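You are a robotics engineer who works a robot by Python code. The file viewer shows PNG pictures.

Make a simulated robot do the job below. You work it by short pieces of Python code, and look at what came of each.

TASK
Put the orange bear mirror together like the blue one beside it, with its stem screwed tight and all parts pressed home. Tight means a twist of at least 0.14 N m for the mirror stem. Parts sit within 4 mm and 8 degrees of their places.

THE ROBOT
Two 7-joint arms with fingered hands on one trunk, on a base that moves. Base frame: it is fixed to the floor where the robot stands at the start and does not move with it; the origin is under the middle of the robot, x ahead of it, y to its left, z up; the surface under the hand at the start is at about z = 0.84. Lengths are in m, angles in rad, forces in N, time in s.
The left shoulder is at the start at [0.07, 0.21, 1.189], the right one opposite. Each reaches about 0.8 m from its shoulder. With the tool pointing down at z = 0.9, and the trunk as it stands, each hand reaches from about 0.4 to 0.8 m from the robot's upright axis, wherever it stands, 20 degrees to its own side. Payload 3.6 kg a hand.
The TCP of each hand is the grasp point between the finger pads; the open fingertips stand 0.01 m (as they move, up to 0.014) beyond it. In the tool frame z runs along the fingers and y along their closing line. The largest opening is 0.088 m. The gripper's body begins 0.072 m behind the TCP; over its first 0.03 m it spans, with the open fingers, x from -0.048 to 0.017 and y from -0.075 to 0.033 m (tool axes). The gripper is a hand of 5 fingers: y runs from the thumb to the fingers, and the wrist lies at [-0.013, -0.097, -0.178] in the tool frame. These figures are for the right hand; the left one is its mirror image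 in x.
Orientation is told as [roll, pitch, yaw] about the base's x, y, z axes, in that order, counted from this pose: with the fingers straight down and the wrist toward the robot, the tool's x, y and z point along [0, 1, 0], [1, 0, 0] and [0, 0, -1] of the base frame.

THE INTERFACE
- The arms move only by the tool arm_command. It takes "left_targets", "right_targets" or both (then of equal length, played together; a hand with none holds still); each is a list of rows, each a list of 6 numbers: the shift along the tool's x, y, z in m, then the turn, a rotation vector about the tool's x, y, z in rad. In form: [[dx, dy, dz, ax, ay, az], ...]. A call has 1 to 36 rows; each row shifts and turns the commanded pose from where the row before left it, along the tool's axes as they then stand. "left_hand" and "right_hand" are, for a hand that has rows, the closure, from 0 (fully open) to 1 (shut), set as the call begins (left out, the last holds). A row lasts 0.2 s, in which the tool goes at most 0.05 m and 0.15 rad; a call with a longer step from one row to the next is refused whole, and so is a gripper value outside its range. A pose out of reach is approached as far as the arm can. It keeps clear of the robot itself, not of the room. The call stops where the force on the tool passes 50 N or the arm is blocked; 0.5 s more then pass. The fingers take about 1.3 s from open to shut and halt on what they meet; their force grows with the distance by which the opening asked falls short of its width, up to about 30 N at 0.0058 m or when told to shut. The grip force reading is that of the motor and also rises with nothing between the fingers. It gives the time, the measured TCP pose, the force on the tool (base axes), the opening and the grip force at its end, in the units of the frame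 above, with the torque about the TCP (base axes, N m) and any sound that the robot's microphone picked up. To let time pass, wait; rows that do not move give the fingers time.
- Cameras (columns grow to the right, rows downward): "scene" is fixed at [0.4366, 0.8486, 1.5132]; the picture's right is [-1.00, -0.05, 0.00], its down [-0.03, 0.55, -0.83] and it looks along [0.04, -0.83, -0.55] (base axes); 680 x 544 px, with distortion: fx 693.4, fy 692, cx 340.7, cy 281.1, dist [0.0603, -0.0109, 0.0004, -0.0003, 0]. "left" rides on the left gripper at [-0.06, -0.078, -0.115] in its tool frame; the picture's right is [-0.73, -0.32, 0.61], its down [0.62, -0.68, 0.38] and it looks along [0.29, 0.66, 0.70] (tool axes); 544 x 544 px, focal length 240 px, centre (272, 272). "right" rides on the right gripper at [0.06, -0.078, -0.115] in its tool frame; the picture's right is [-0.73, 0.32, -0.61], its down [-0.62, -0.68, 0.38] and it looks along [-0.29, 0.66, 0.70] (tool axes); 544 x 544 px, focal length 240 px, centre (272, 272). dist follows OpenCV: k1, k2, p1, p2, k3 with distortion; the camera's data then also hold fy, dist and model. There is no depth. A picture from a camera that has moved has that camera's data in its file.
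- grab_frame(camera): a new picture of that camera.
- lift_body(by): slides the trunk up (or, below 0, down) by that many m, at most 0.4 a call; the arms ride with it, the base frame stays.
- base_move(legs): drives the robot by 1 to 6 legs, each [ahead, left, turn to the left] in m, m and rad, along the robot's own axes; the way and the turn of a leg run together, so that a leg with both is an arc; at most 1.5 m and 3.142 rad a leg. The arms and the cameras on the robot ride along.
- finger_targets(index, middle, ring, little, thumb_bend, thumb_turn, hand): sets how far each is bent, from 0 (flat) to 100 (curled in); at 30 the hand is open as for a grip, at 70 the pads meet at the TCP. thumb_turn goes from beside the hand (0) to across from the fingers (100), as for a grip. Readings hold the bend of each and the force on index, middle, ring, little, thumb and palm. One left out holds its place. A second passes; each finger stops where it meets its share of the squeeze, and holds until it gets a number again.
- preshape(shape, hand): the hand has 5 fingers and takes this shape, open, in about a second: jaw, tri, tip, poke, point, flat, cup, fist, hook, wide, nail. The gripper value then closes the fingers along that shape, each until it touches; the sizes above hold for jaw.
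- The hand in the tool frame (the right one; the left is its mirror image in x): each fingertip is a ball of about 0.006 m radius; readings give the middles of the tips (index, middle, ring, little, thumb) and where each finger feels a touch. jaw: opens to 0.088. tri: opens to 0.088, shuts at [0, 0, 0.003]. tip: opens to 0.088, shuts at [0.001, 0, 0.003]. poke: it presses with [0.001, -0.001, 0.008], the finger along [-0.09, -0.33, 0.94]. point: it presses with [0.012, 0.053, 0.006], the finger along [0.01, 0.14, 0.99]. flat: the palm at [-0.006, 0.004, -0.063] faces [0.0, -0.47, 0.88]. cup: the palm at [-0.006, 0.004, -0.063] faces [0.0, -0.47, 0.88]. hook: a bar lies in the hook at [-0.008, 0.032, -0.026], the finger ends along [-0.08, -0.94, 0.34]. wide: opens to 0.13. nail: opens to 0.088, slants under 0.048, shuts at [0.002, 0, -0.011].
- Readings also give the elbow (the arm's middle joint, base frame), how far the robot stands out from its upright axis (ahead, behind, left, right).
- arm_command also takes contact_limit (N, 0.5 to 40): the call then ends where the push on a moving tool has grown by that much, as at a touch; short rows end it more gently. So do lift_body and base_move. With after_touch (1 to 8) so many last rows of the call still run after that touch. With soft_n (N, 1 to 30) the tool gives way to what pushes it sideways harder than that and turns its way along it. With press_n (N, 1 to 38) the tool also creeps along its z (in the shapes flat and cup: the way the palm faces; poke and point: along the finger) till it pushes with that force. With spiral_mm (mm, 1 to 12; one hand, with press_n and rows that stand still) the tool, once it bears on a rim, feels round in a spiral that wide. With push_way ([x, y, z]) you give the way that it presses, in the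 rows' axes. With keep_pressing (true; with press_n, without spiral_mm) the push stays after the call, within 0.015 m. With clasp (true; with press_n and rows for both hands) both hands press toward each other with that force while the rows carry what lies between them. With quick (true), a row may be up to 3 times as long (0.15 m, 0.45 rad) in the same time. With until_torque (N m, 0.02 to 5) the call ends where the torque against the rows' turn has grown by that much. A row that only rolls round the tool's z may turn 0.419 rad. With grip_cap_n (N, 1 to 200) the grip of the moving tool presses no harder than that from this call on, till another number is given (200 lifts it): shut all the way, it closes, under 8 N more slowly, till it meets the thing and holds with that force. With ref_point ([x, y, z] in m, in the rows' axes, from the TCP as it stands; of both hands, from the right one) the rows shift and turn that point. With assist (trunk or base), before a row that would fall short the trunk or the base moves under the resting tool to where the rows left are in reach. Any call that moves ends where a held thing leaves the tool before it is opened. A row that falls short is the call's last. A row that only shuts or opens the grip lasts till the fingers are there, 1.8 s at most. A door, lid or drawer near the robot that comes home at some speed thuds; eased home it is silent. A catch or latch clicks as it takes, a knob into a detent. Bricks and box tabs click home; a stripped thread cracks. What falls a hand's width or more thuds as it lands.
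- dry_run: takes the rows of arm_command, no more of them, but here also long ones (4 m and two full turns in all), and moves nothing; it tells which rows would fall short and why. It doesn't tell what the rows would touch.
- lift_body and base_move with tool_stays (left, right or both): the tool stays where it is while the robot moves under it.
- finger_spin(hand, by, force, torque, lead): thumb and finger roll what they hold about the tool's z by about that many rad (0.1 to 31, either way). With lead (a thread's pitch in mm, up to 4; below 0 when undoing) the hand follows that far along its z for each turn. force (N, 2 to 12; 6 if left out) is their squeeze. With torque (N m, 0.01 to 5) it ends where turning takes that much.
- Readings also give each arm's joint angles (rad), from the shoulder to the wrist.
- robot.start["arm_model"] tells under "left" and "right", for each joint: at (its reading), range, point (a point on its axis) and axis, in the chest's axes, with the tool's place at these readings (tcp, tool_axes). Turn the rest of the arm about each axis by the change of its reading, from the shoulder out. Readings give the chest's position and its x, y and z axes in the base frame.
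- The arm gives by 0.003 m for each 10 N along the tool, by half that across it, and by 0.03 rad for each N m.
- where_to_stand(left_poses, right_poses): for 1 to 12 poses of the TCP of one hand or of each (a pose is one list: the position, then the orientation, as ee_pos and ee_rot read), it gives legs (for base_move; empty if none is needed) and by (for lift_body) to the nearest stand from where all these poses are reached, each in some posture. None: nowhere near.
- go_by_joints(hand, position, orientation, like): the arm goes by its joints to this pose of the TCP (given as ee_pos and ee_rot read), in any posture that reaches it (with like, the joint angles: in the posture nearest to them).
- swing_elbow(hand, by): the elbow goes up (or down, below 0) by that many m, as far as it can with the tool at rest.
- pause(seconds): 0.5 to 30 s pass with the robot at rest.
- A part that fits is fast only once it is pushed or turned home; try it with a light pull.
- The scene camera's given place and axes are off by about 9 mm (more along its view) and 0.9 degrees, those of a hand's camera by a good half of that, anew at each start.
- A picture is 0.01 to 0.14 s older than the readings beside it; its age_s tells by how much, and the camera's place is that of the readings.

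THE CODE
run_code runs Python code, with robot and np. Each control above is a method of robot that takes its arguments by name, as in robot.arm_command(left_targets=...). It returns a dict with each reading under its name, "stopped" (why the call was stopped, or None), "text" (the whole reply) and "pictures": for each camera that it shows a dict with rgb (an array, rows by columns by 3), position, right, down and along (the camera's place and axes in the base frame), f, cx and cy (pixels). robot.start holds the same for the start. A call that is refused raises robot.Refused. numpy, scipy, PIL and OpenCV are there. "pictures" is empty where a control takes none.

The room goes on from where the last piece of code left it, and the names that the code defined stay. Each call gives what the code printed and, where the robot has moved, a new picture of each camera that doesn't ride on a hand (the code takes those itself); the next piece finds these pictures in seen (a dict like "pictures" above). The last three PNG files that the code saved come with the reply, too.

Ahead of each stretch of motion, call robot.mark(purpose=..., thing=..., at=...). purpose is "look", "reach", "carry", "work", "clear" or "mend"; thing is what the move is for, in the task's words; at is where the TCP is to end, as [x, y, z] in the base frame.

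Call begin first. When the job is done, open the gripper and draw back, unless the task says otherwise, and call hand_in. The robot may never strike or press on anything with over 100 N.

Request:
begin()

```text
The code runs in /workdir/runs/start0.
time: 0.0
left_ee_pos: [0.3743, 0.4471, 1.1285]
left_ee_rot: [0.0, 0.0, 0.0]
left_ft_force: [-1.0, 0.3, -0.4]
left_moment: [0.01, 0.01, 0.0]
left_finger_gap: 0.0872
left_grip_force: 0.0
left_shape: jaw
left_bend: [30.0, 30.0, 30.0, 30.0, 30.0, 97.0]
left_finger forces: [0.0, 0.0, 0.0, 0.0, 0.1, 0.1]
left_fingertips: [[-0.0058, 0.0494, 0.0014], [0.0084, 0.0498, 0.0029], [0.0228, 0.0495, -0.0004], [0.0363, 0.0477, -0.0157], [-0.0001, -0.0496, 0.0009]]
left_joint angles: [0.737, 2.157, -0.658, 2.121, 1.899, -0.85, 0.197]
left_elbow: [-0.0155, 0.475, 1.3166]
right_ee_pos: [0.5699, -0.0006, 1.2506]
right_ee_rot: [-0.001, 0.001, 0.002]
right_ft_force: [0.0, -0.3, 0.6]
right_moment: [0.02, -0.01, -0.02]
right_finger_gap: 0.0876
right_grip_force: 0.1
right_shape: jaw
right_bend: [30.0, 30.0, 30.0, 30.0, 30.0, 97.0]
right_finger forces: [0.1, 0.0, 0.1, 0.1, 0.0, 0.0]
right_fingertips: [[0.0045, 0.0488, 0.0015], [-0.0086, 0.0502, 0.003], [-0.0232, 0.05, -0.0004], [-0.0362, 0.0469, -0.0155], [0.0004, -0.0502, 0.0015]]
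right_joint angles: [2.258, 0.237, -1.792, 1.337, -1.482, 1.374, -2.054]
right_elbow: [0.3095, -0.2548, 1.3782]
trunk travel left (down, up): [-0.725, 0.215]
robot x, y, heading: [0.0015, -0.0029, -0.0]
stands out: [0.633, 0.267, 0.546, 0.323]
chest position: [0.0028, 0.002, 1.189]
chest axes: [[1.0, 0.0, -0.002], [0.0, 1.0, -0.0015], [0.002, 0.0015, 1.0]]
at 0 s; pictures: scene
```

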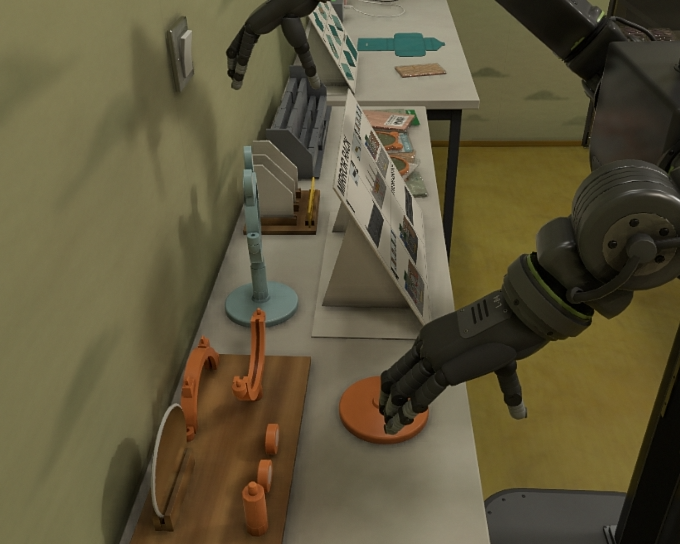

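```python
import numpy as np, cv2
from PIL import Image
print(robot.start.keys())
print(robot.start['arm_model'])
pics={}
for c in ['scene','left','right']:
    r=robot.grab_frame(camera=c)
    p=r['pictures'][c]; pics[c]=p
    print(c,{k:v for k,v in p.items() if k!='rgb'})
    im=Image.fromarray(p['rgb'])
    im=im.resize((im.width*2,im.height*2),Image.LANCZOS)
    im.save(f'{c}0.png')
print(r['text'])
```

```text
dict_keys(['stopped', 'text', 'time', 'left_ee_pos', 'left_ee_rot', 'left_ft_force', 'left_moment', 'left_finger_gap', 'left_grip_force', 'left_shape', 'left_bend', 'left_finger forces', 'left_fingertips', 'left_joint angles', 'left_elbow', 'right_ee_pos', 'right_ee_rot', 'right_ft_force', 'right_moment', 'right_finger_gap', 'right_grip_force', 'right_shape', 'right_bend', 'right_finger forces', 'right_fingertips', 'right_joint angles', 'right_elbow', 'trunk travel left (down, up)', 'robot x, y, heading', 'stands out', 'chest position', 'chest axes', 'pictures', 'arm_model'])
{'left': {'at': [0.73705, 2.15758, -0.65747, 2.1204, 1.89839, -0.85067, 0.19652], 'range': [[-1.15192, 2.96706], [-0.40143, 2.56563], [-2.56563, 2.56563], [0.03491, 2.51327], [-2.86234, 2.86234], [-1.41372, 1.41372], [-3.00197, 3.00197]], 'point': [[0.0677, 0.1406, 0.0005], [0.0677, 0.2085, 0.0006], [0.0334, 0.2851, 0.0384], [-0.0197, 0.4736, 0.1311], [0.077, 0.4858, 0.1362], [0.2723, 0.4568, 0.1204], [0.3055, 0.457, 0.0765]], 'axis': [[0.0, -1.0, -0.0015], [0.7391, -0.001, 0.6735], [0.373, -0.8321, -0.4105], [-0.0078, 0.4396, -0.8981], [-0.986, 0.1463, 0.0801], [-0.1552, -0.9805, -0.1203], [-0.6043, -0.0021, 0.7967]], 'slides': [False, False, False, False, False, False, False], 'tcp': [0.3697, 0.4447, -0.0572], 'tool_axes': [[-0.0003, 1.0, 0.0024], [1.0, 0.0003, 0.0032], [0.0032, 0.0024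, -1.0]]}, 'right': {'at': [2.25793, 0.23754, -1.79193, 1.33675, -1.48196, 1.37427, -2.05425], 'range': [[-1.15192, 2.96706], [-0.40143, 2.56563], [-2.56563, 2.56563], [0.03491, 2.51327], [-2.86234, 2.86234], [-1.41372, 1.41372], [-3.00197, 3.00197]], 'point': [[0.0677, -0.1441, 0.0001], [0.0677, -0.2121, 0.0], [0.1367, -0.2338, 0.0568], [0.307, -0.2569, 0.1888], [0.3711, -0.1891, 0.2178], [0.4665, -0.0173, 0.2419], [0.4997, -0.0172, 0.198]], 'axis': [[0.0, -1.0, -0.0015], [0.6358, 0.0011, -0.7719], [0.7502, -0.2361, 0.6176], [-0.5805, 0.2121, 0.7862], [0.4819, 0.8677, 0.1218], [-0.7053, 0.4666, -0.5337], [0.604, 0.0013, -0.797]], 'slides': [False, False, False, False, False, False, False], 'tcp': [0.5639, -0.0043, 0.0643], 'tool_axes': [[0.0008, 1.0, 0.0023], [1.0, -0.0008, 0.0027], [0.0027, 0.0023, -1.0]]}}
scene {'position': array([0.4366, 0.8486, 1.5132]), 'right': array([-0.9987, -0.0502,  0.    ]), 'down': array([-0.0278,  0.5533, -0.8325]), 'along': array([ 0.0418, -0.8315, -0.554 ]), 'f': 693.4, 'cx': 340.7, 'cy': 281.1, 'fy': 692.0, 'dist': array([ 0.0603, -0.0109,  0.0004, -0.0003,  0.    ]), 'model': 'radial', 'age_s': 0.065}
left {'position': array([0.296, 0.387, 1.243]), 'right': array([-0.3227, -0.7262, -0.6071]), 'down': array([-0.6826,  0.6229, -0.3824]), 'along': array([ 0.6558,  0.2909, -0.6967]), 'f': 240.5, 'cx': 272.0, 'cy': 272.0, 'age_s': 0.017}
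right {'position': array([0.4899, 0.0594, 1.3663]), 'right': array([ 0.3229, -0.7254,  0.6078]), 'down': array([-0.6824, -0.6235, -0.3815]), 'along': array([ 0.6557, -0.2916, -0.6964]), 'f': 240.5, 'cx': 272.0, 'cy': 272.0, 'age_s': 0.044}
taken
at 0 s; pictures: scene0.png, left0.png, right0.png
```

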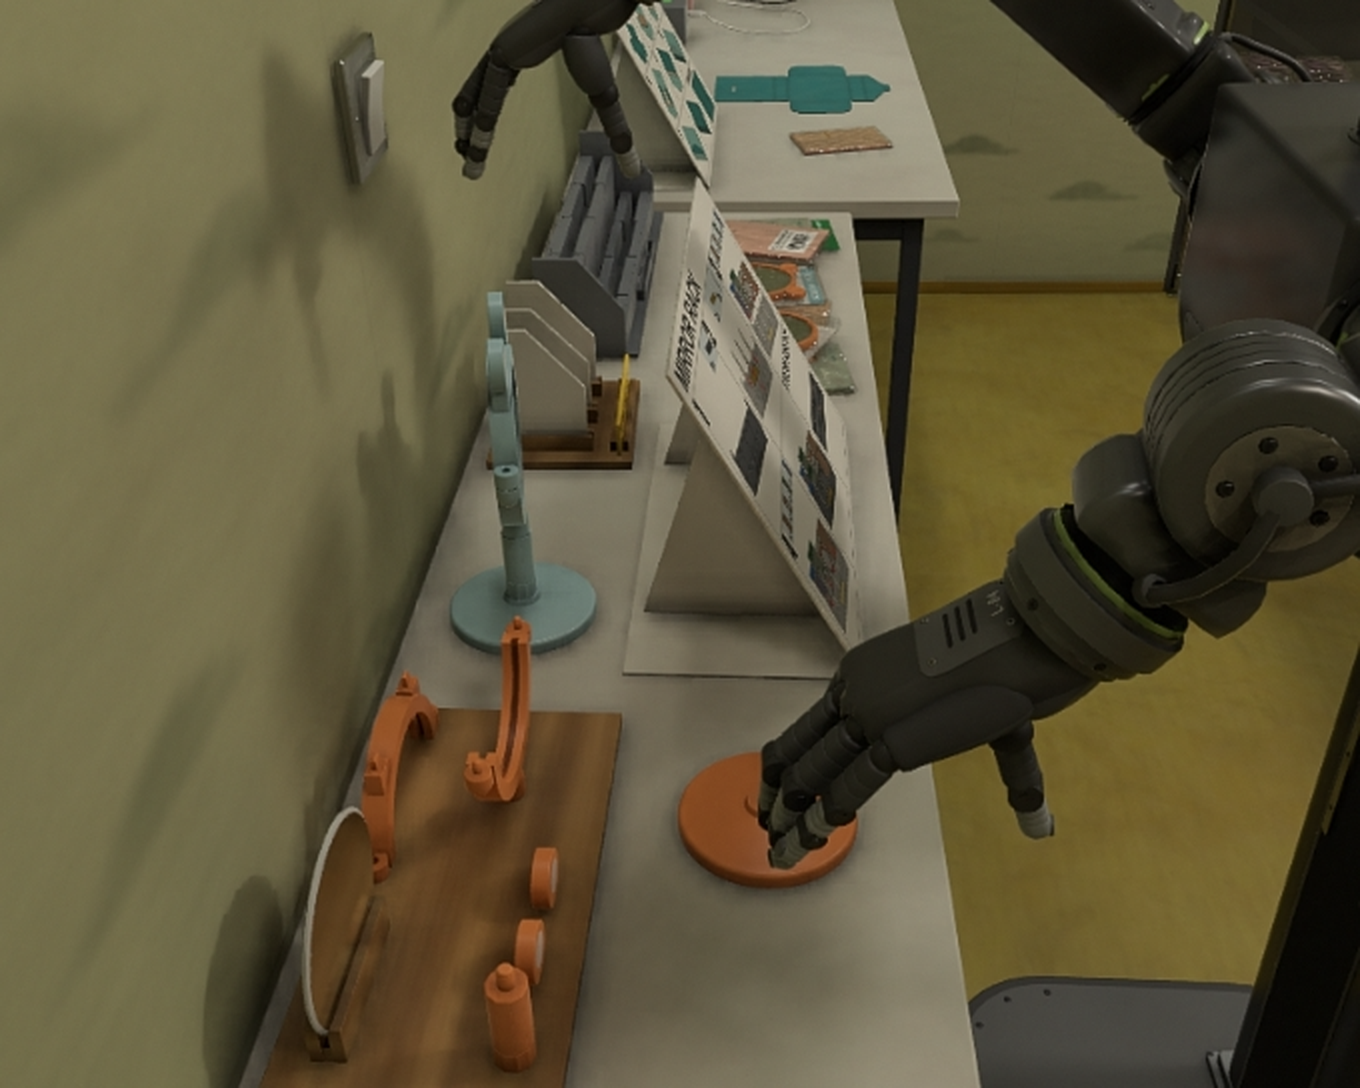

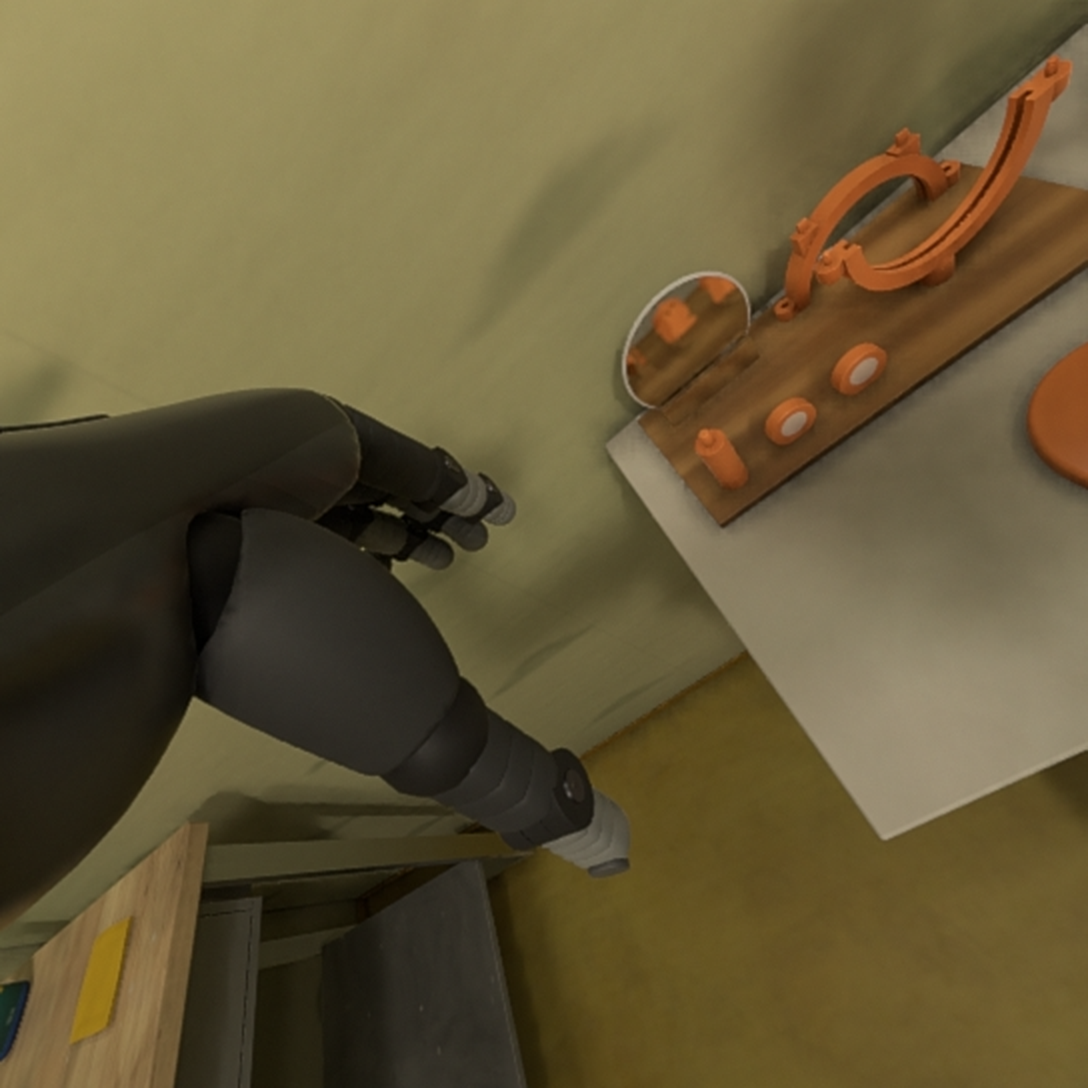

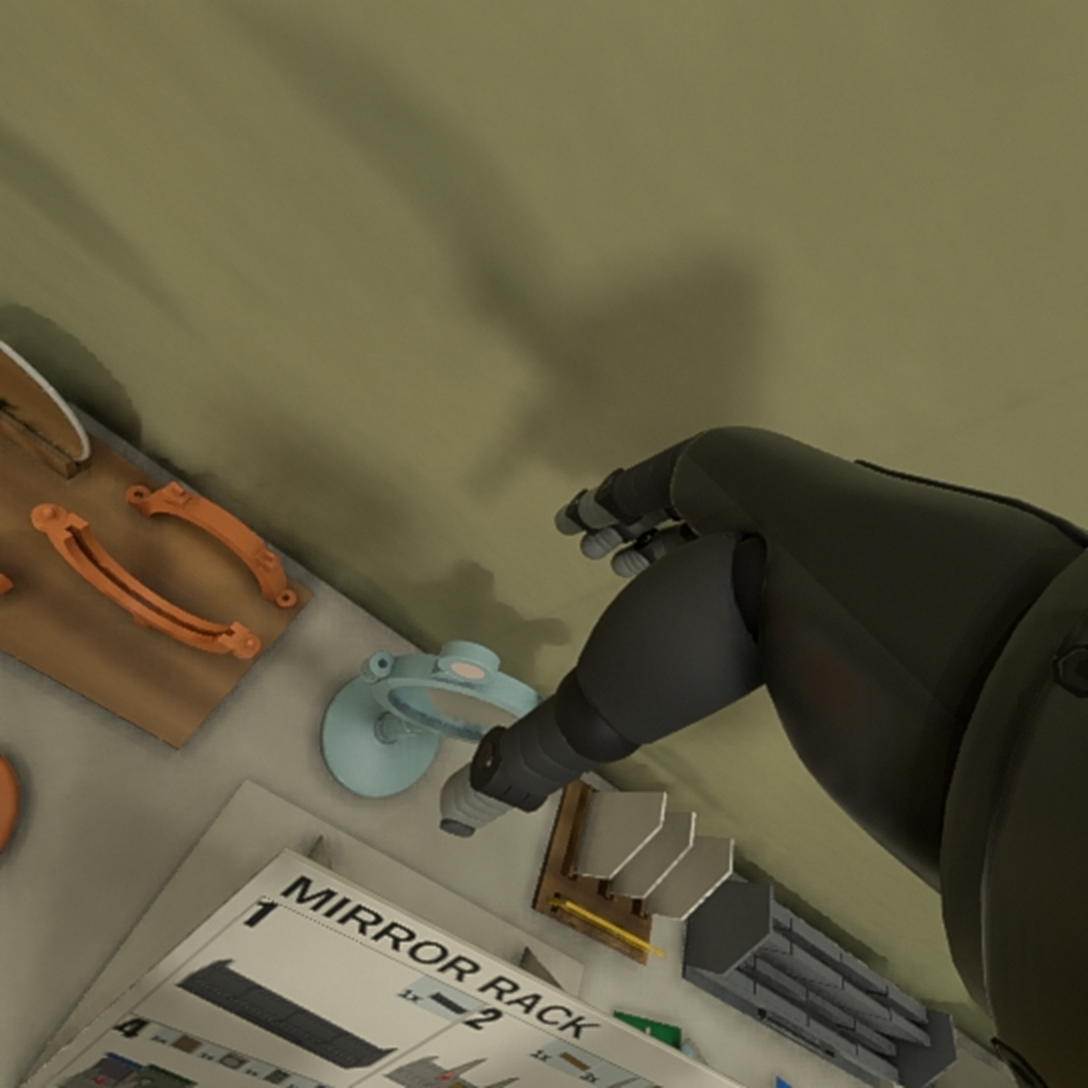

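```python
def crop(p,box,s,name,grid=True,step=20):
    rgb=p['rgb'] if isinstance(p,dict) else p
    x0,y0,x1,y1=box
    im=cv2.resize(np.ascontiguousarray(rgb[y0:y1,x0:x1]),None,fx=s,fy=s,interpolation=cv2.INTER_CUBIC)
    im=np.clip((im/255.)**0.8*255*1.1,0,255).astype(np.uint8)
    if grid:
        for x in range((x0//step+1)*step,x1,step):
            X=int((x-x0+0.5)*s); cv2.line(im,(X,0),(X,8),(255,255,255),1); cv2.putText(im,str(x),(X-12,22),0,0.4,(255,255,255),1)
        for y in range((y0//step+1)*step,y1,step):
            Y=int((y-y0+0.5)*s); cv2.line(im,(0,Y),(8,Y),(255,255,255),1); cv2.putText(im,str(y),(10,Y+4),0,0.4,(255,255,255),1)
    Image.fromarray(im).save(name)
    return im
crop(pics['scene'],(130,290,330,544),5,'a.png')
crop(pics['left'],(290,10,544,280),5,'b.png')
crop(pics['right'],(0,160,290,420),5,'c.png')
```

```text
at 0 s; pictures: a.png, b.png, c.png
```

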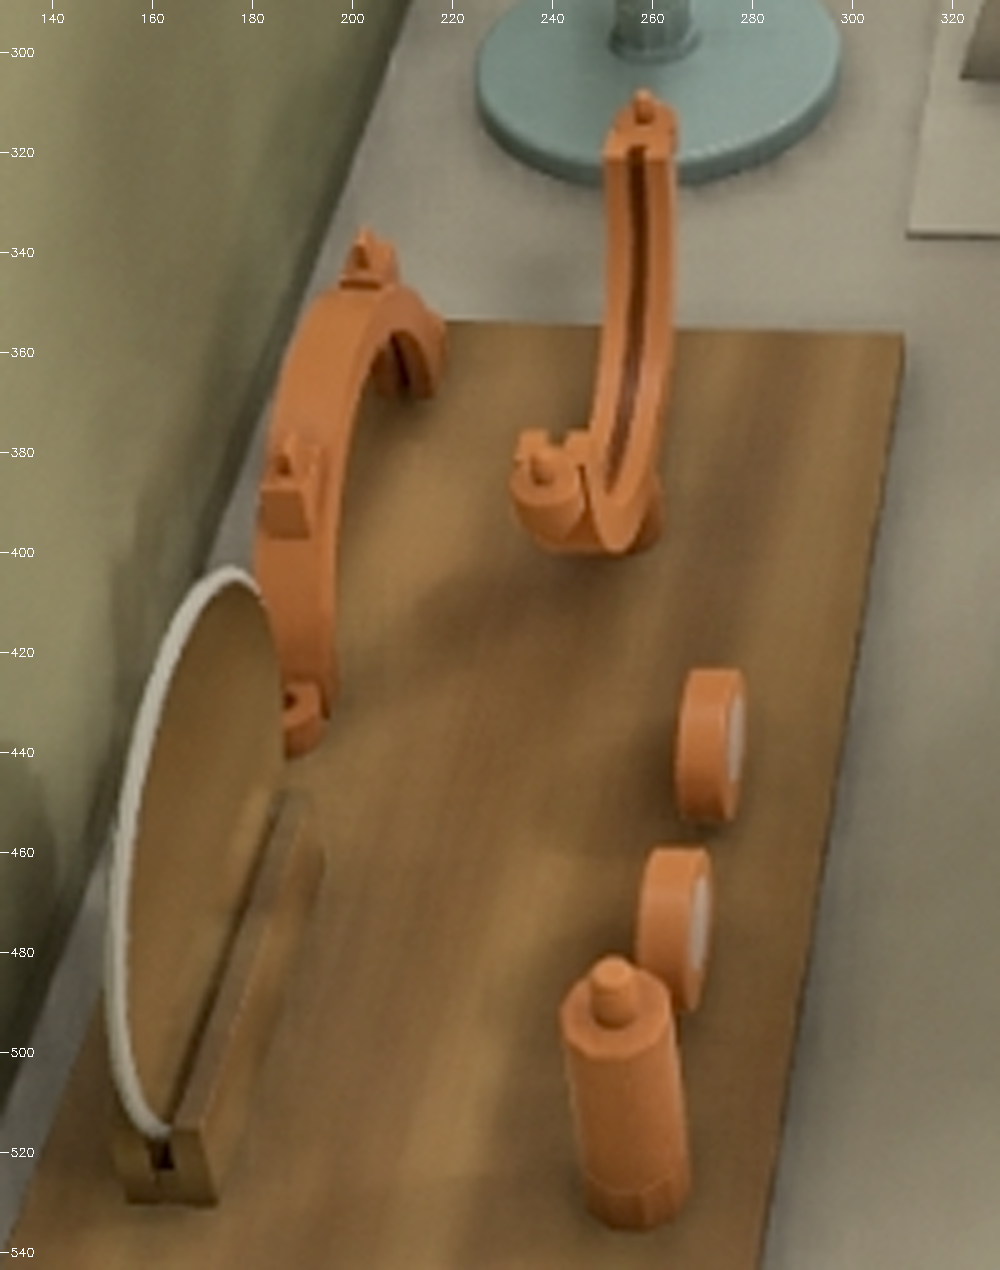

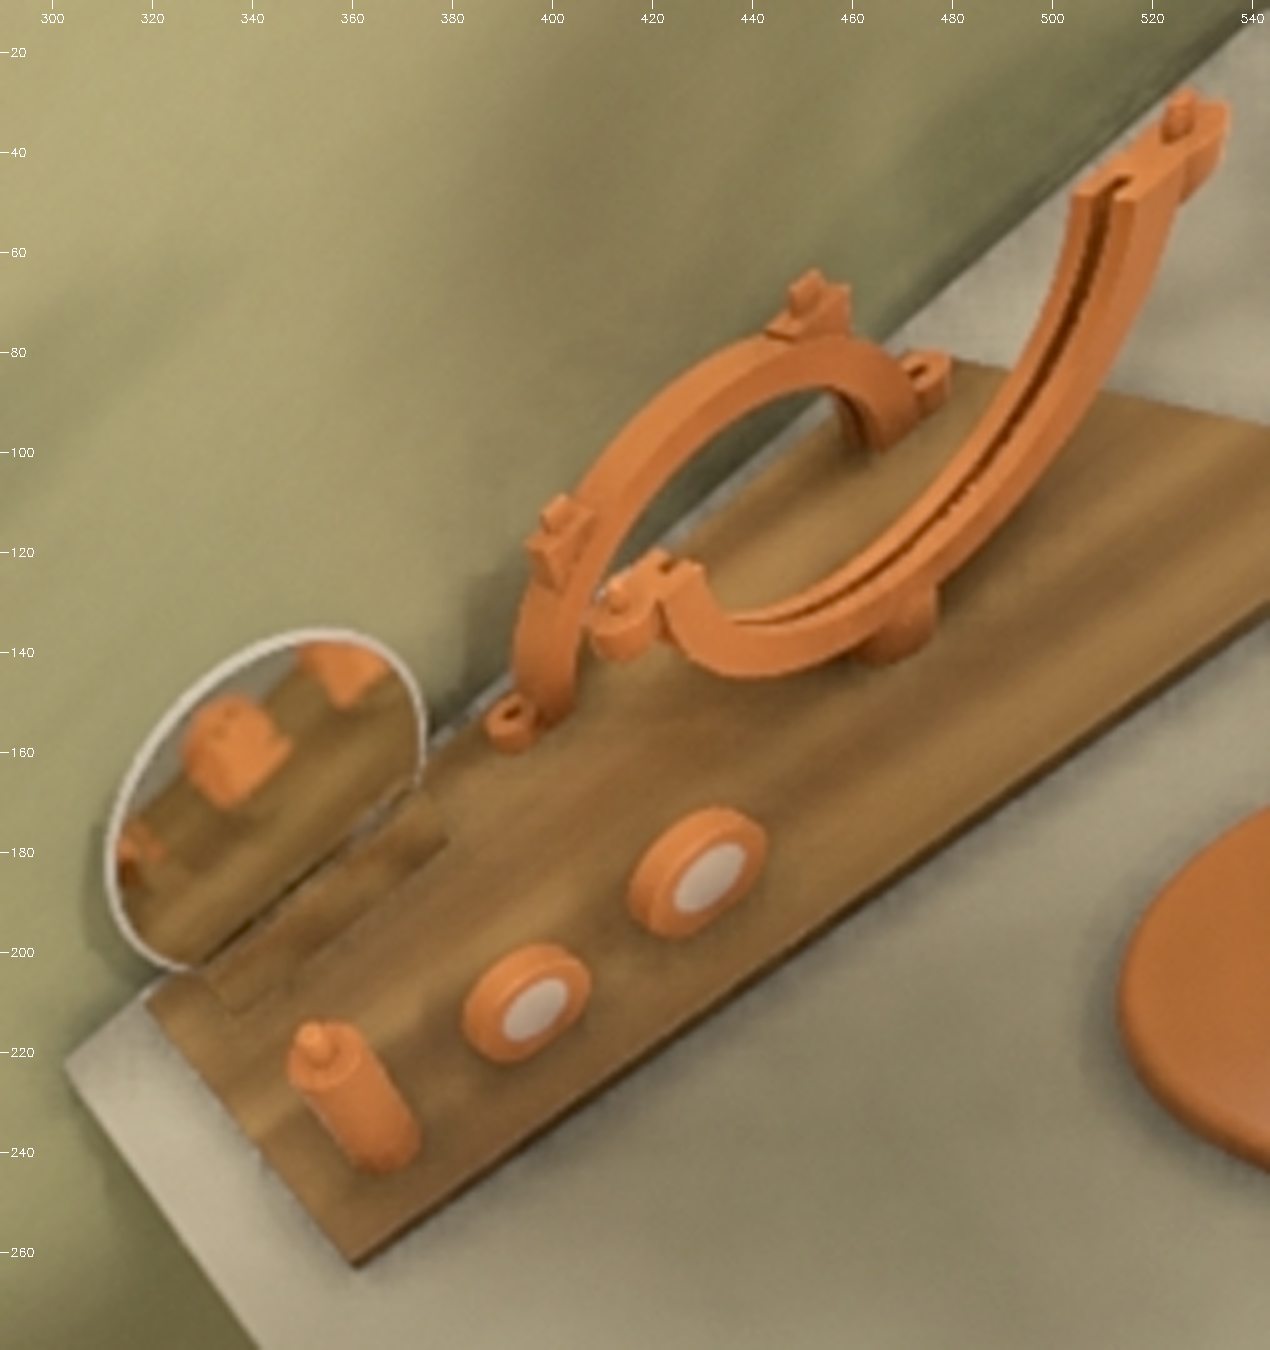

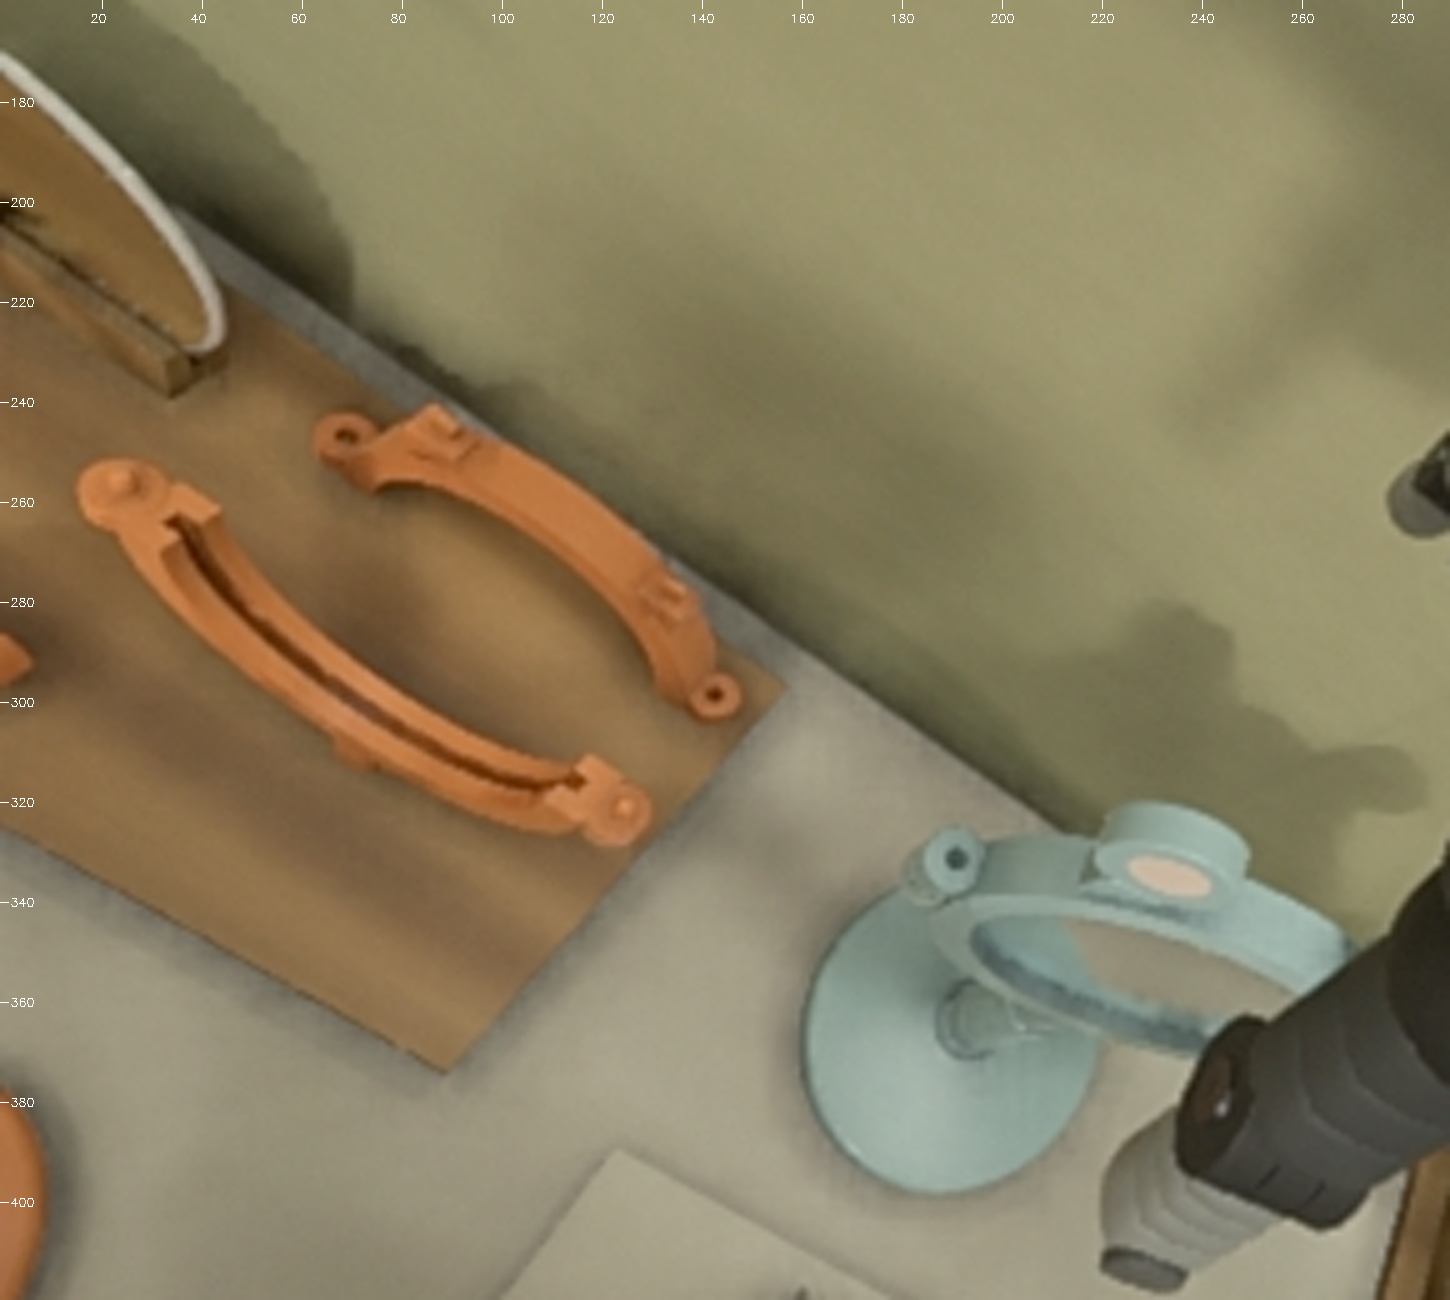

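```python
from scipy.spatial.transform import Rotation as Rot
from scipy.optimize import least_squares
np.set_printoptions(precision=4,suppress=True,linewidth=160)
def Kd(p):
    K=np.array([[p['f'],0,p['cx']],[0,p.get('fy',p['f']),p['cy']],[0,0,1.]])
    return K,np.array(p.get('dist',np.zeros(5)),float)
def Rc(p):
    M=np.array([p['right'],p['down'],p['along']],float).T
    U,_,V=np.linalg.svd(M); return U@V
def ray(p,uv):
    K,d=Kd(p); n=cv2.undistortPoints(np.array([[uv]],float),K,d)[0,0]
    v=Rc(p)@np.array([n[0],n[1],1.]); return np.array(p['position'],float),v/np.linalg.norm(v)
def proj(p,X):
    X=np.atleast_2d(np.array(X,float)); K,d=Kd(p)
    Xc=(X-p['position'])@Rc(p)
    return cv2.projectPoints(Xc.reshape(-1,1,3),np.zeros(3),np.zeros(3),K,d)[0].reshape(-1,2)
def onz(p,uv,z):
    o,v=ray(p,uv); return o+v*(z-o[2])/v[2]
def tri(obs):
    A=np.zeros((3,3));b=np.zeros(3)
    for p,uv in obs:
        o,v=ray(p,uv); M=np.eye(3)-np.outer(v,v); A+=M;b+=M@o
    X=np.linalg.solve(A,b)
    return X,[np.round(proj(p,X)[0]-uv,1) for p,uv in obs]
def cp(box,s): return lambda X,Y:(X/s+box[0]-.5,Y/s+box[1]-.5)
S=cp((130,290),5);L=cp((290,10),5);R=cp((0,160),5)
P0=dict(pics)
obs={
'lowpegL':dict(scene=S(543,452),left=L(615,582),right=R(122,478)),
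'lowpegR':dict(scene=S(644,95),left=L(1183,97),right=R(625,805)),
'upholeL':dict(scene=S(290,701),left=L(513,715),right=R(346,435)),
'upholeR':dict(left=L(918,372),right=R(715,694)),
'boardFR':dict(scene=S(903,336),right=R(445,1072)),
'boardBR':dict(left=L(950,358),right=R(787,686)),
'stemtop':dict(scene=S(613,970),left=L(313,1035)),
'earpegL':dict(scene=S(287,440),left=L(562,503),right=R(440,415)),
'earpegR':dict(scene=S(365,235),left=L(812,278),right=R(672,590)),
'ear1':dict(scene=S(735,738),left=L(710,878)),
'ear2':dict(scene=S(700,925),left=L(534,1010)),
}
for k,o in obs.items():
    print(k,*tri([(P0[c],uv) for c,uv in o.items()]))
    if len(o)==3: print('   LR',*tri([(P0[c],uv) for c,uv in o.items() if c!='scene']))
crop(pics['scene'],(200,130,330,340),6,'a.png')
crop(pics['scene'],(320,350,460,460),8,'b.png')
```

```text
lowpegL [0.6003 0.2161 0.9543] [array([-6.1, -7.6]), array([-2.6,  6.4]), array([-3.8,  4.7])]
   LR [0.6023 0.2127 0.9624] [array([-2.7, -0.2]), array([-0.3,  2.8])]
lowpegR [0.5962 0.0668 0.9547] [array([-3.9, -7.3]), array([-8.8, 10.9]), array([-2.8,  5.8])]
   LR [0.5963 0.0656 0.9651] [array([-7. ,  1.1]), array([-0.7,  4.5])]
upholeL [0.6725 0.2206 0.8719] [array([-7.3, -7.5]), array([-1.9,  4.4]), array([-3.4,  4.5])]
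   LR [0.6753 0.2175 0.8797] [array([-2.5, -0.4]), array([-0.2,  2.6])]
upholeR [0.6684 0.0697 0.8836] [array([-4.8,  0.1]), array([-0.4,  3.5])]
boardFR [0.5292 0.0583 0.8508] [array([-5.1, -0.4]), array([-3.7,  4.6])]
boardBR [0.688  0.0487 0.8663] [array([-8.8,  0. ]), array([-1. ,  6.4])]
stemtop [0.5592 0.3552 0.9313] [array([-3.8, -6. ]), array([0.4, 4.8])]
earpegL [0.6713 0.1881 0.9328] [array([-5.4, -8.6]), array([-4. ,  6.4]), array([-2.6,  5.3])]
   LR [0.6712 0.1848 0.9431] [array([-3.7, -0.4]), array([-0.3,  3.7])]
earpegR [0.669  0.1024 0.9317] [array([-4. , -8.2]), array([-5.1,  8.2]), array([-2.1,  4.4])]
   LR [0.6675 0.1007 0.9434] [array([-4. ,  0.1]), array([-0.3,  3.2])]
ear1 [0.5516 0.2345 0.8753] [array([-3.1, -5.6]), array([-0.1,  5.3])]
ear2 [0.5521 0.2962 0.8777] [array([-3.7, -5.7]), array([0.2, 4.8])]
at 0 s; pictures: a.png, b.png
```

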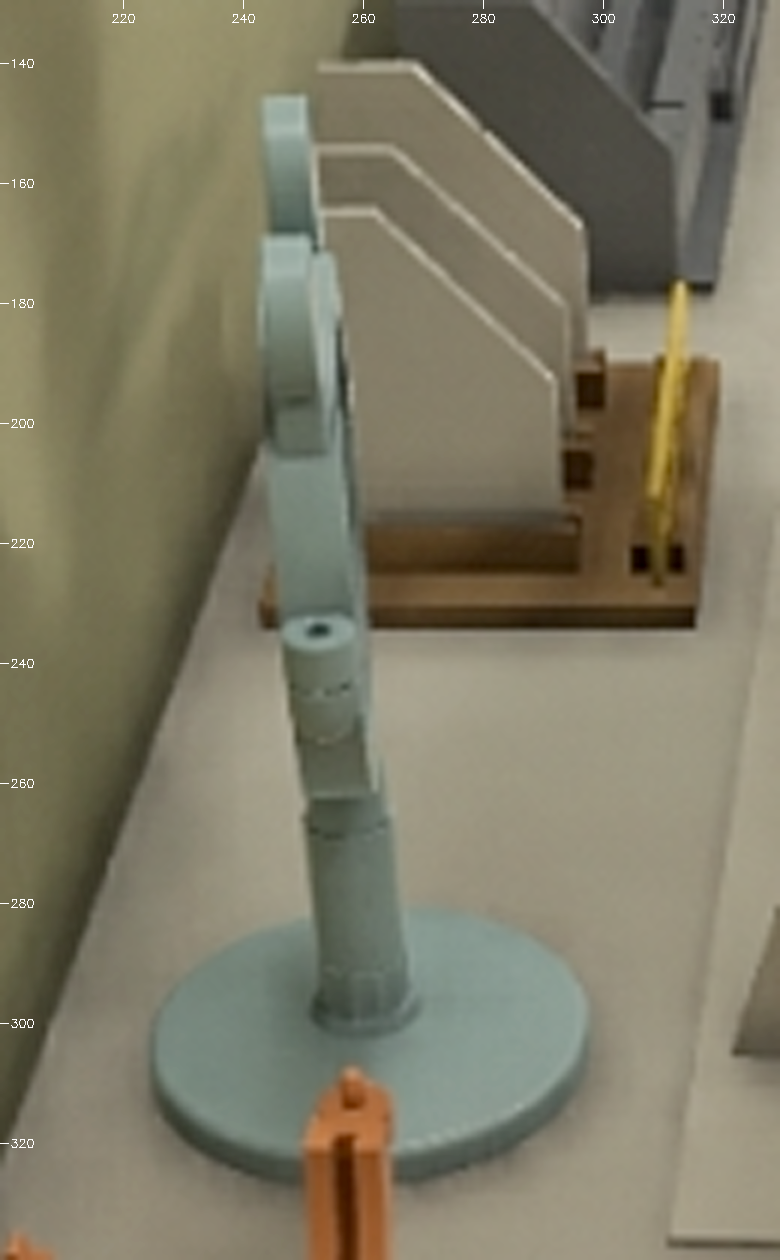

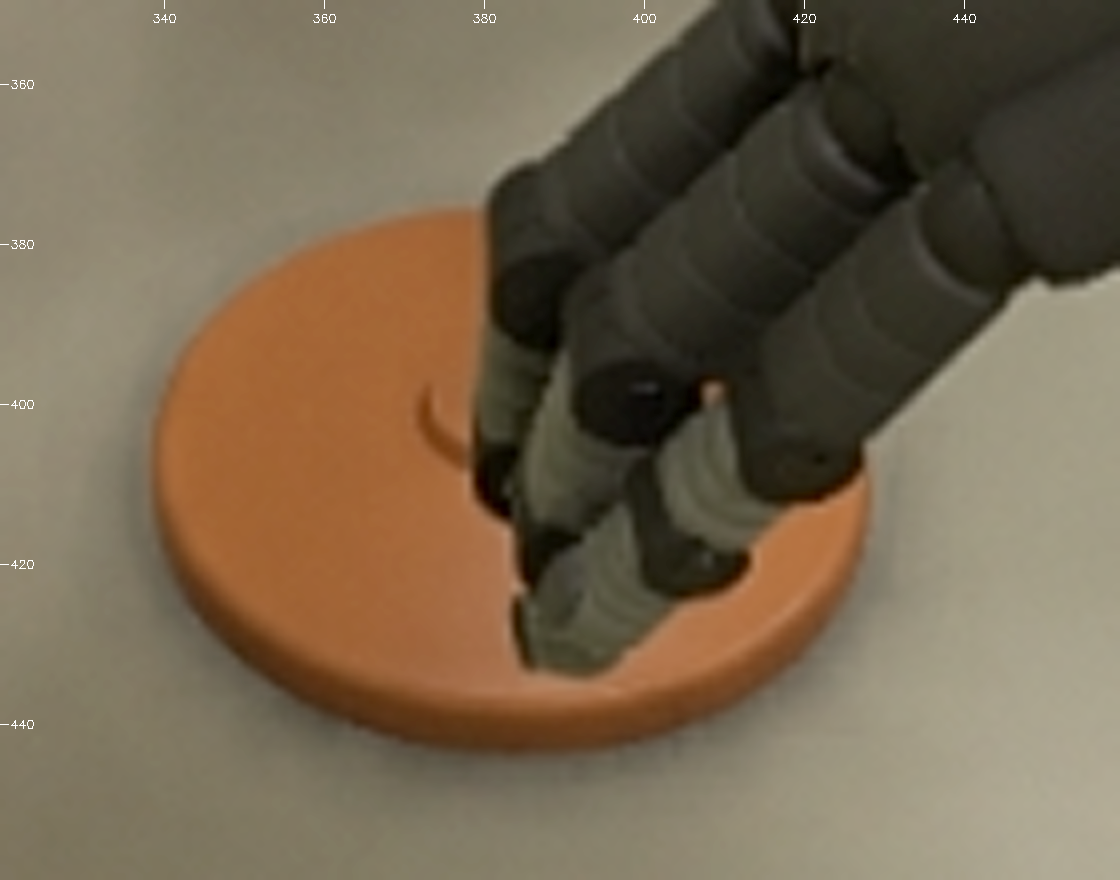

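```python
import time
R0=np.array([[0,1,0],[1,0,0],[0,0,-1.]]).T
def toolR(rpy): return Rot.from_euler('xyz',rpy).as_matrix()@R0
def pose(r,h): return np.array(r[h+'_ee_pos'],float),toolR(r[h+'_ee_rot'])
def tips(r,h):
    p,Rm=pose(r,h); return p+np.array(r[h+'_fingertips'])@Rm.T
st=robot.start
print(r.keys())
def cropm(p,box,s,name,pts,col=(0,255,0),step=20):
    im=crop(p,box,s,name,step=step).copy()
    for u in pts:
        if np.all(np.abs(u)<5000):
            cv2.circle(im,(int((u[0]-box[0]+.5)*s),int((u[1]-box[1]+.5)*s)),3,col,-1)
    Image.fromarray(im).save(name); return im
T=np.vstack([tips(st,'left'),tips(st,'right')])
print(proj(P0['scene'],T))
a=cropm(P0['scene'],(370,380,540,450),6,'a.png',proj(P0['scene'],T))
b=cropm(P0['scene'],(210,30,380,100),6,'a.png',proj(P0['scene'],T))
Image.fromarray(np.vstack([a,b])).save('a.png')
cropm(P0['left'],(170,210,340,450),5,'b.png',proj(P0['left'],T[:5]))
cropm(P0['right'],(200,210,370,450),5,'c.png',proj(P0['right'],T[5:]))
print(proj(P0['left'],T[:5]),proj(P0['right'],T[5:]))
```

```text
dict_keys(['stopped', 'text', 'taken', 'pictures'])
[[382.653  402.2611]
 [382.0917 416.4356]
 [382.6328 426.9181]
 [385.8012 425.4601]
 [510.1273 411.7818]
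 [226.9952  75.7454]
 [227.9134  73.6635]
 [229.9148  67.373 ]
 [233.0678  52.2003]
 [307.7931  76.1276]]
[[258.2785 259.9664]
 [246.3384 272.1617]
 [230.7043 282.3139]
 [204.0834 287.8429]
 [307.4919 399.6154]] [[285.871  260.6343]
 [297.0275 270.9114]
 [312.7716 280.9464]
 [338.1483 287.2492]
 [234.918  396.9489]]
at 0 s; pictures: a.png, b.png, c.png
```

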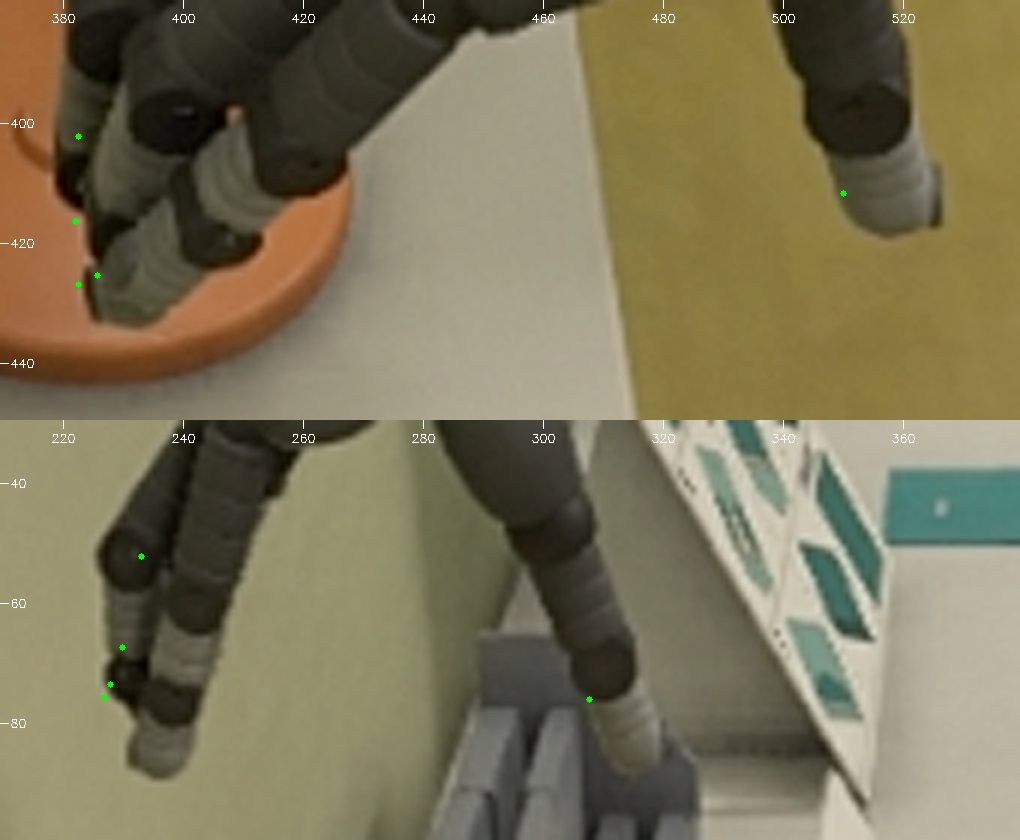

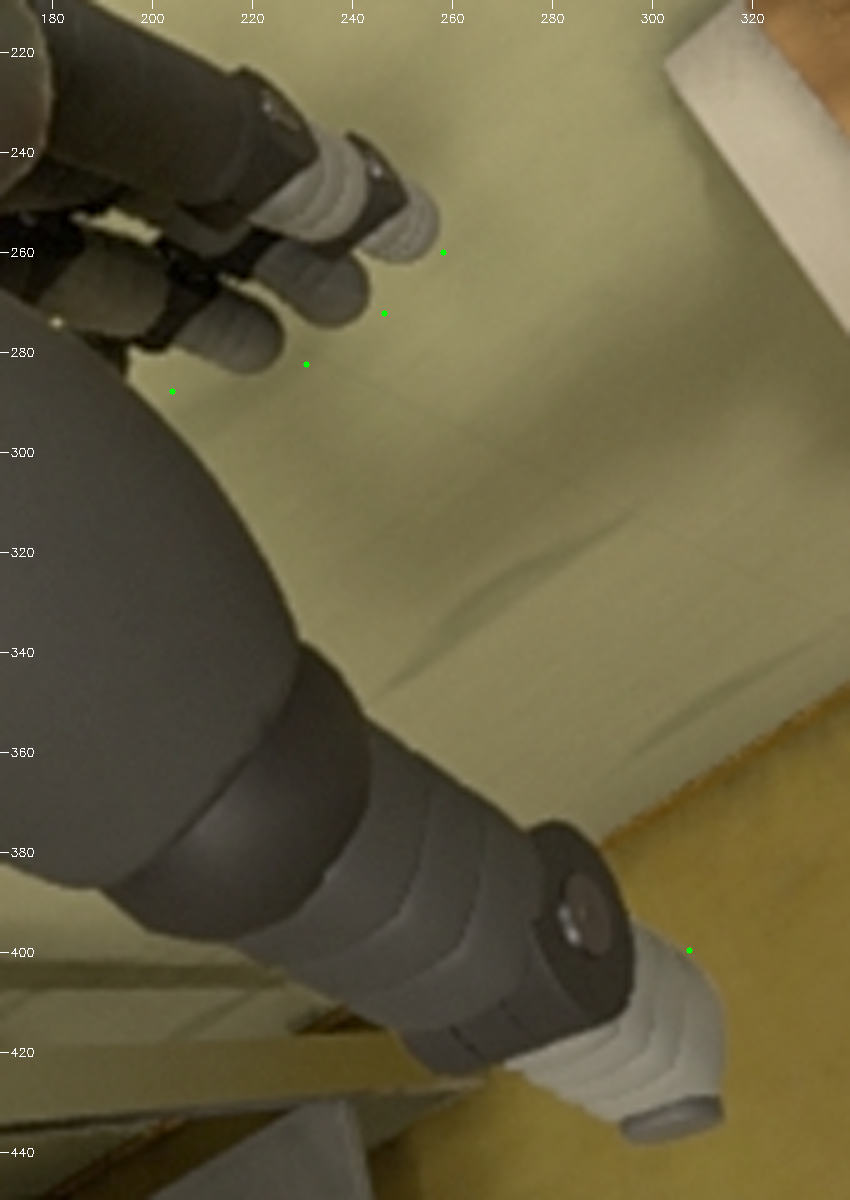

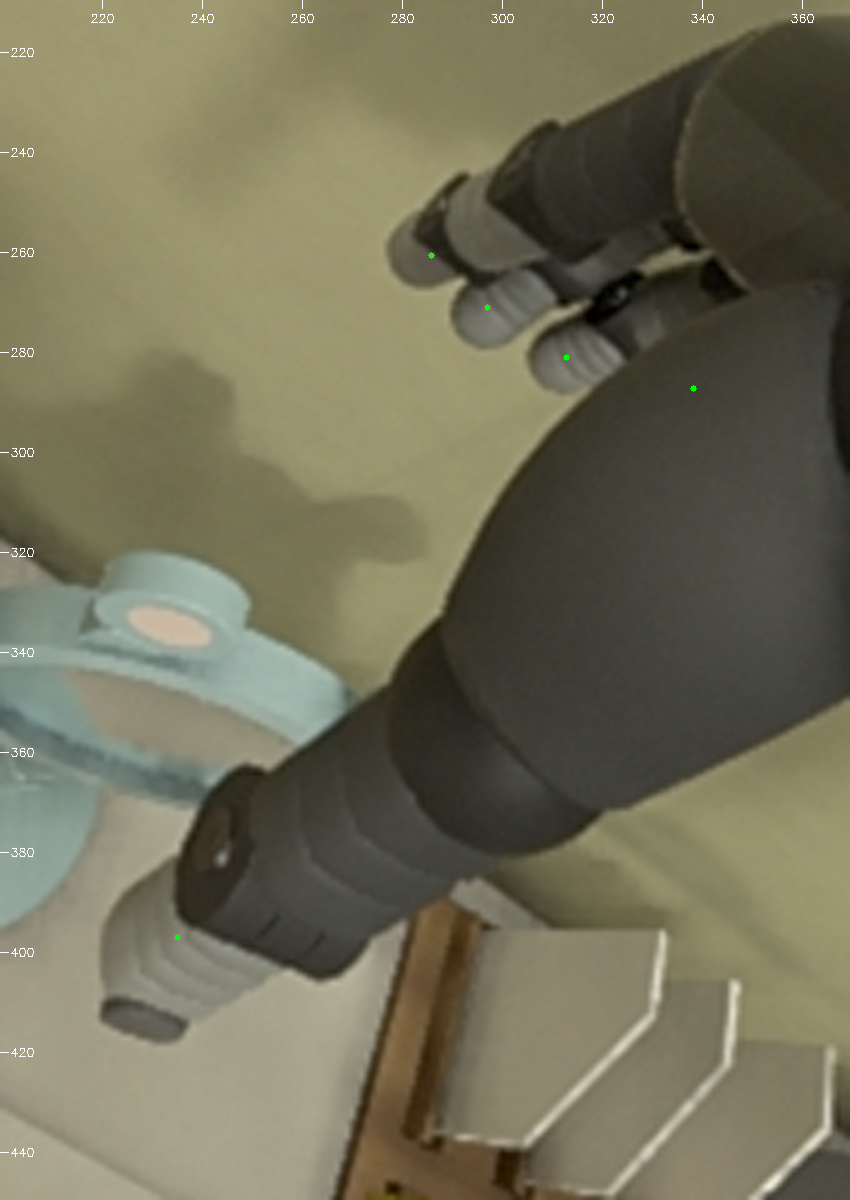

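```python
from scipy.ndimage import map_coordinates, gaussian_filter
def edge_pts(p,c,r,angs,w=3.0,sig=0.6):
    img=np.stack([gaussian_filter(p['rgb'][...,k].astype(float),sig) for k in range(3)],-1)
    out=[]
    for a in angs:
        d=np.array([np.cos(np.radians(a)),np.sin(np.radians(a))]); ts=np.arange(r-w,r+w,0.1)
        P=np.array(c)+ts[:,None]*d
        V=np.stack([map_coordinates(img[...,k],[P[:,1],P[:,0]],order=3) for k in range(3)],-1)
        g=np.linalg.norm(np.gradient(V,axis=0),axis=1); out.append(P[np.argmax(g)])
    return np.array(out)
def ballfit(p,c,r,a0,a1,w=2.5):
    E=edge_pts(p,c,r,np.linspace(a0,a1,15),w)
    f=least_squares(lambda q:np.linalg.norm(E-q[:2],axis=1)-q[2],[*c,r],loss='soft_l1',f_scale=.3)
    return f.x,E
out=[]
for cam,c,r_,a0,a1 in [('right',(284.5,259.7),7.5,80,230),('right',(297,272),7.3,60,220),('right',(312.5,281),7.3,60,230),('right',(233,402),13.5,170,250),
                     ('left',(250,254.7),7.5,-50,110),('left',(235.5,267.5),7.5,-30,120),('left',(218.5,277),7.5,-40,120),('left',(300,415),14.5,-70,20)]:
    q,E=ballfit(P0[cam],c,r_,a0,a1); print(cam,q); out.append((cam,q,E))
cropm(P0['left'],(200,230,330,450),6,'b.png',np.vstack([np.vstack([E,q[:2]]) for c,q,E in out if c=='left']))
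cropm(P0['right'],(210,230,340,450),6,'c.png',np.vstack([np.vstack([E,q[:2]]) for c,q,E in out if c=='right']))
```

```text
right [284.3976 259.8109   7.4743]
right [296.9697 272.1905   7.3442]
right [313.3748 281.3009   8.0687]
right [233.3105 399.7163  14.0568]
left [249.1465 254.0221   8.4592]
left [235.619  267.2651   8.0744]
left [218.8264 276.9375   7.6302]
left [295.9426 416.3003  18.9333]
at 0 s; pictures: b.png, c.png
```

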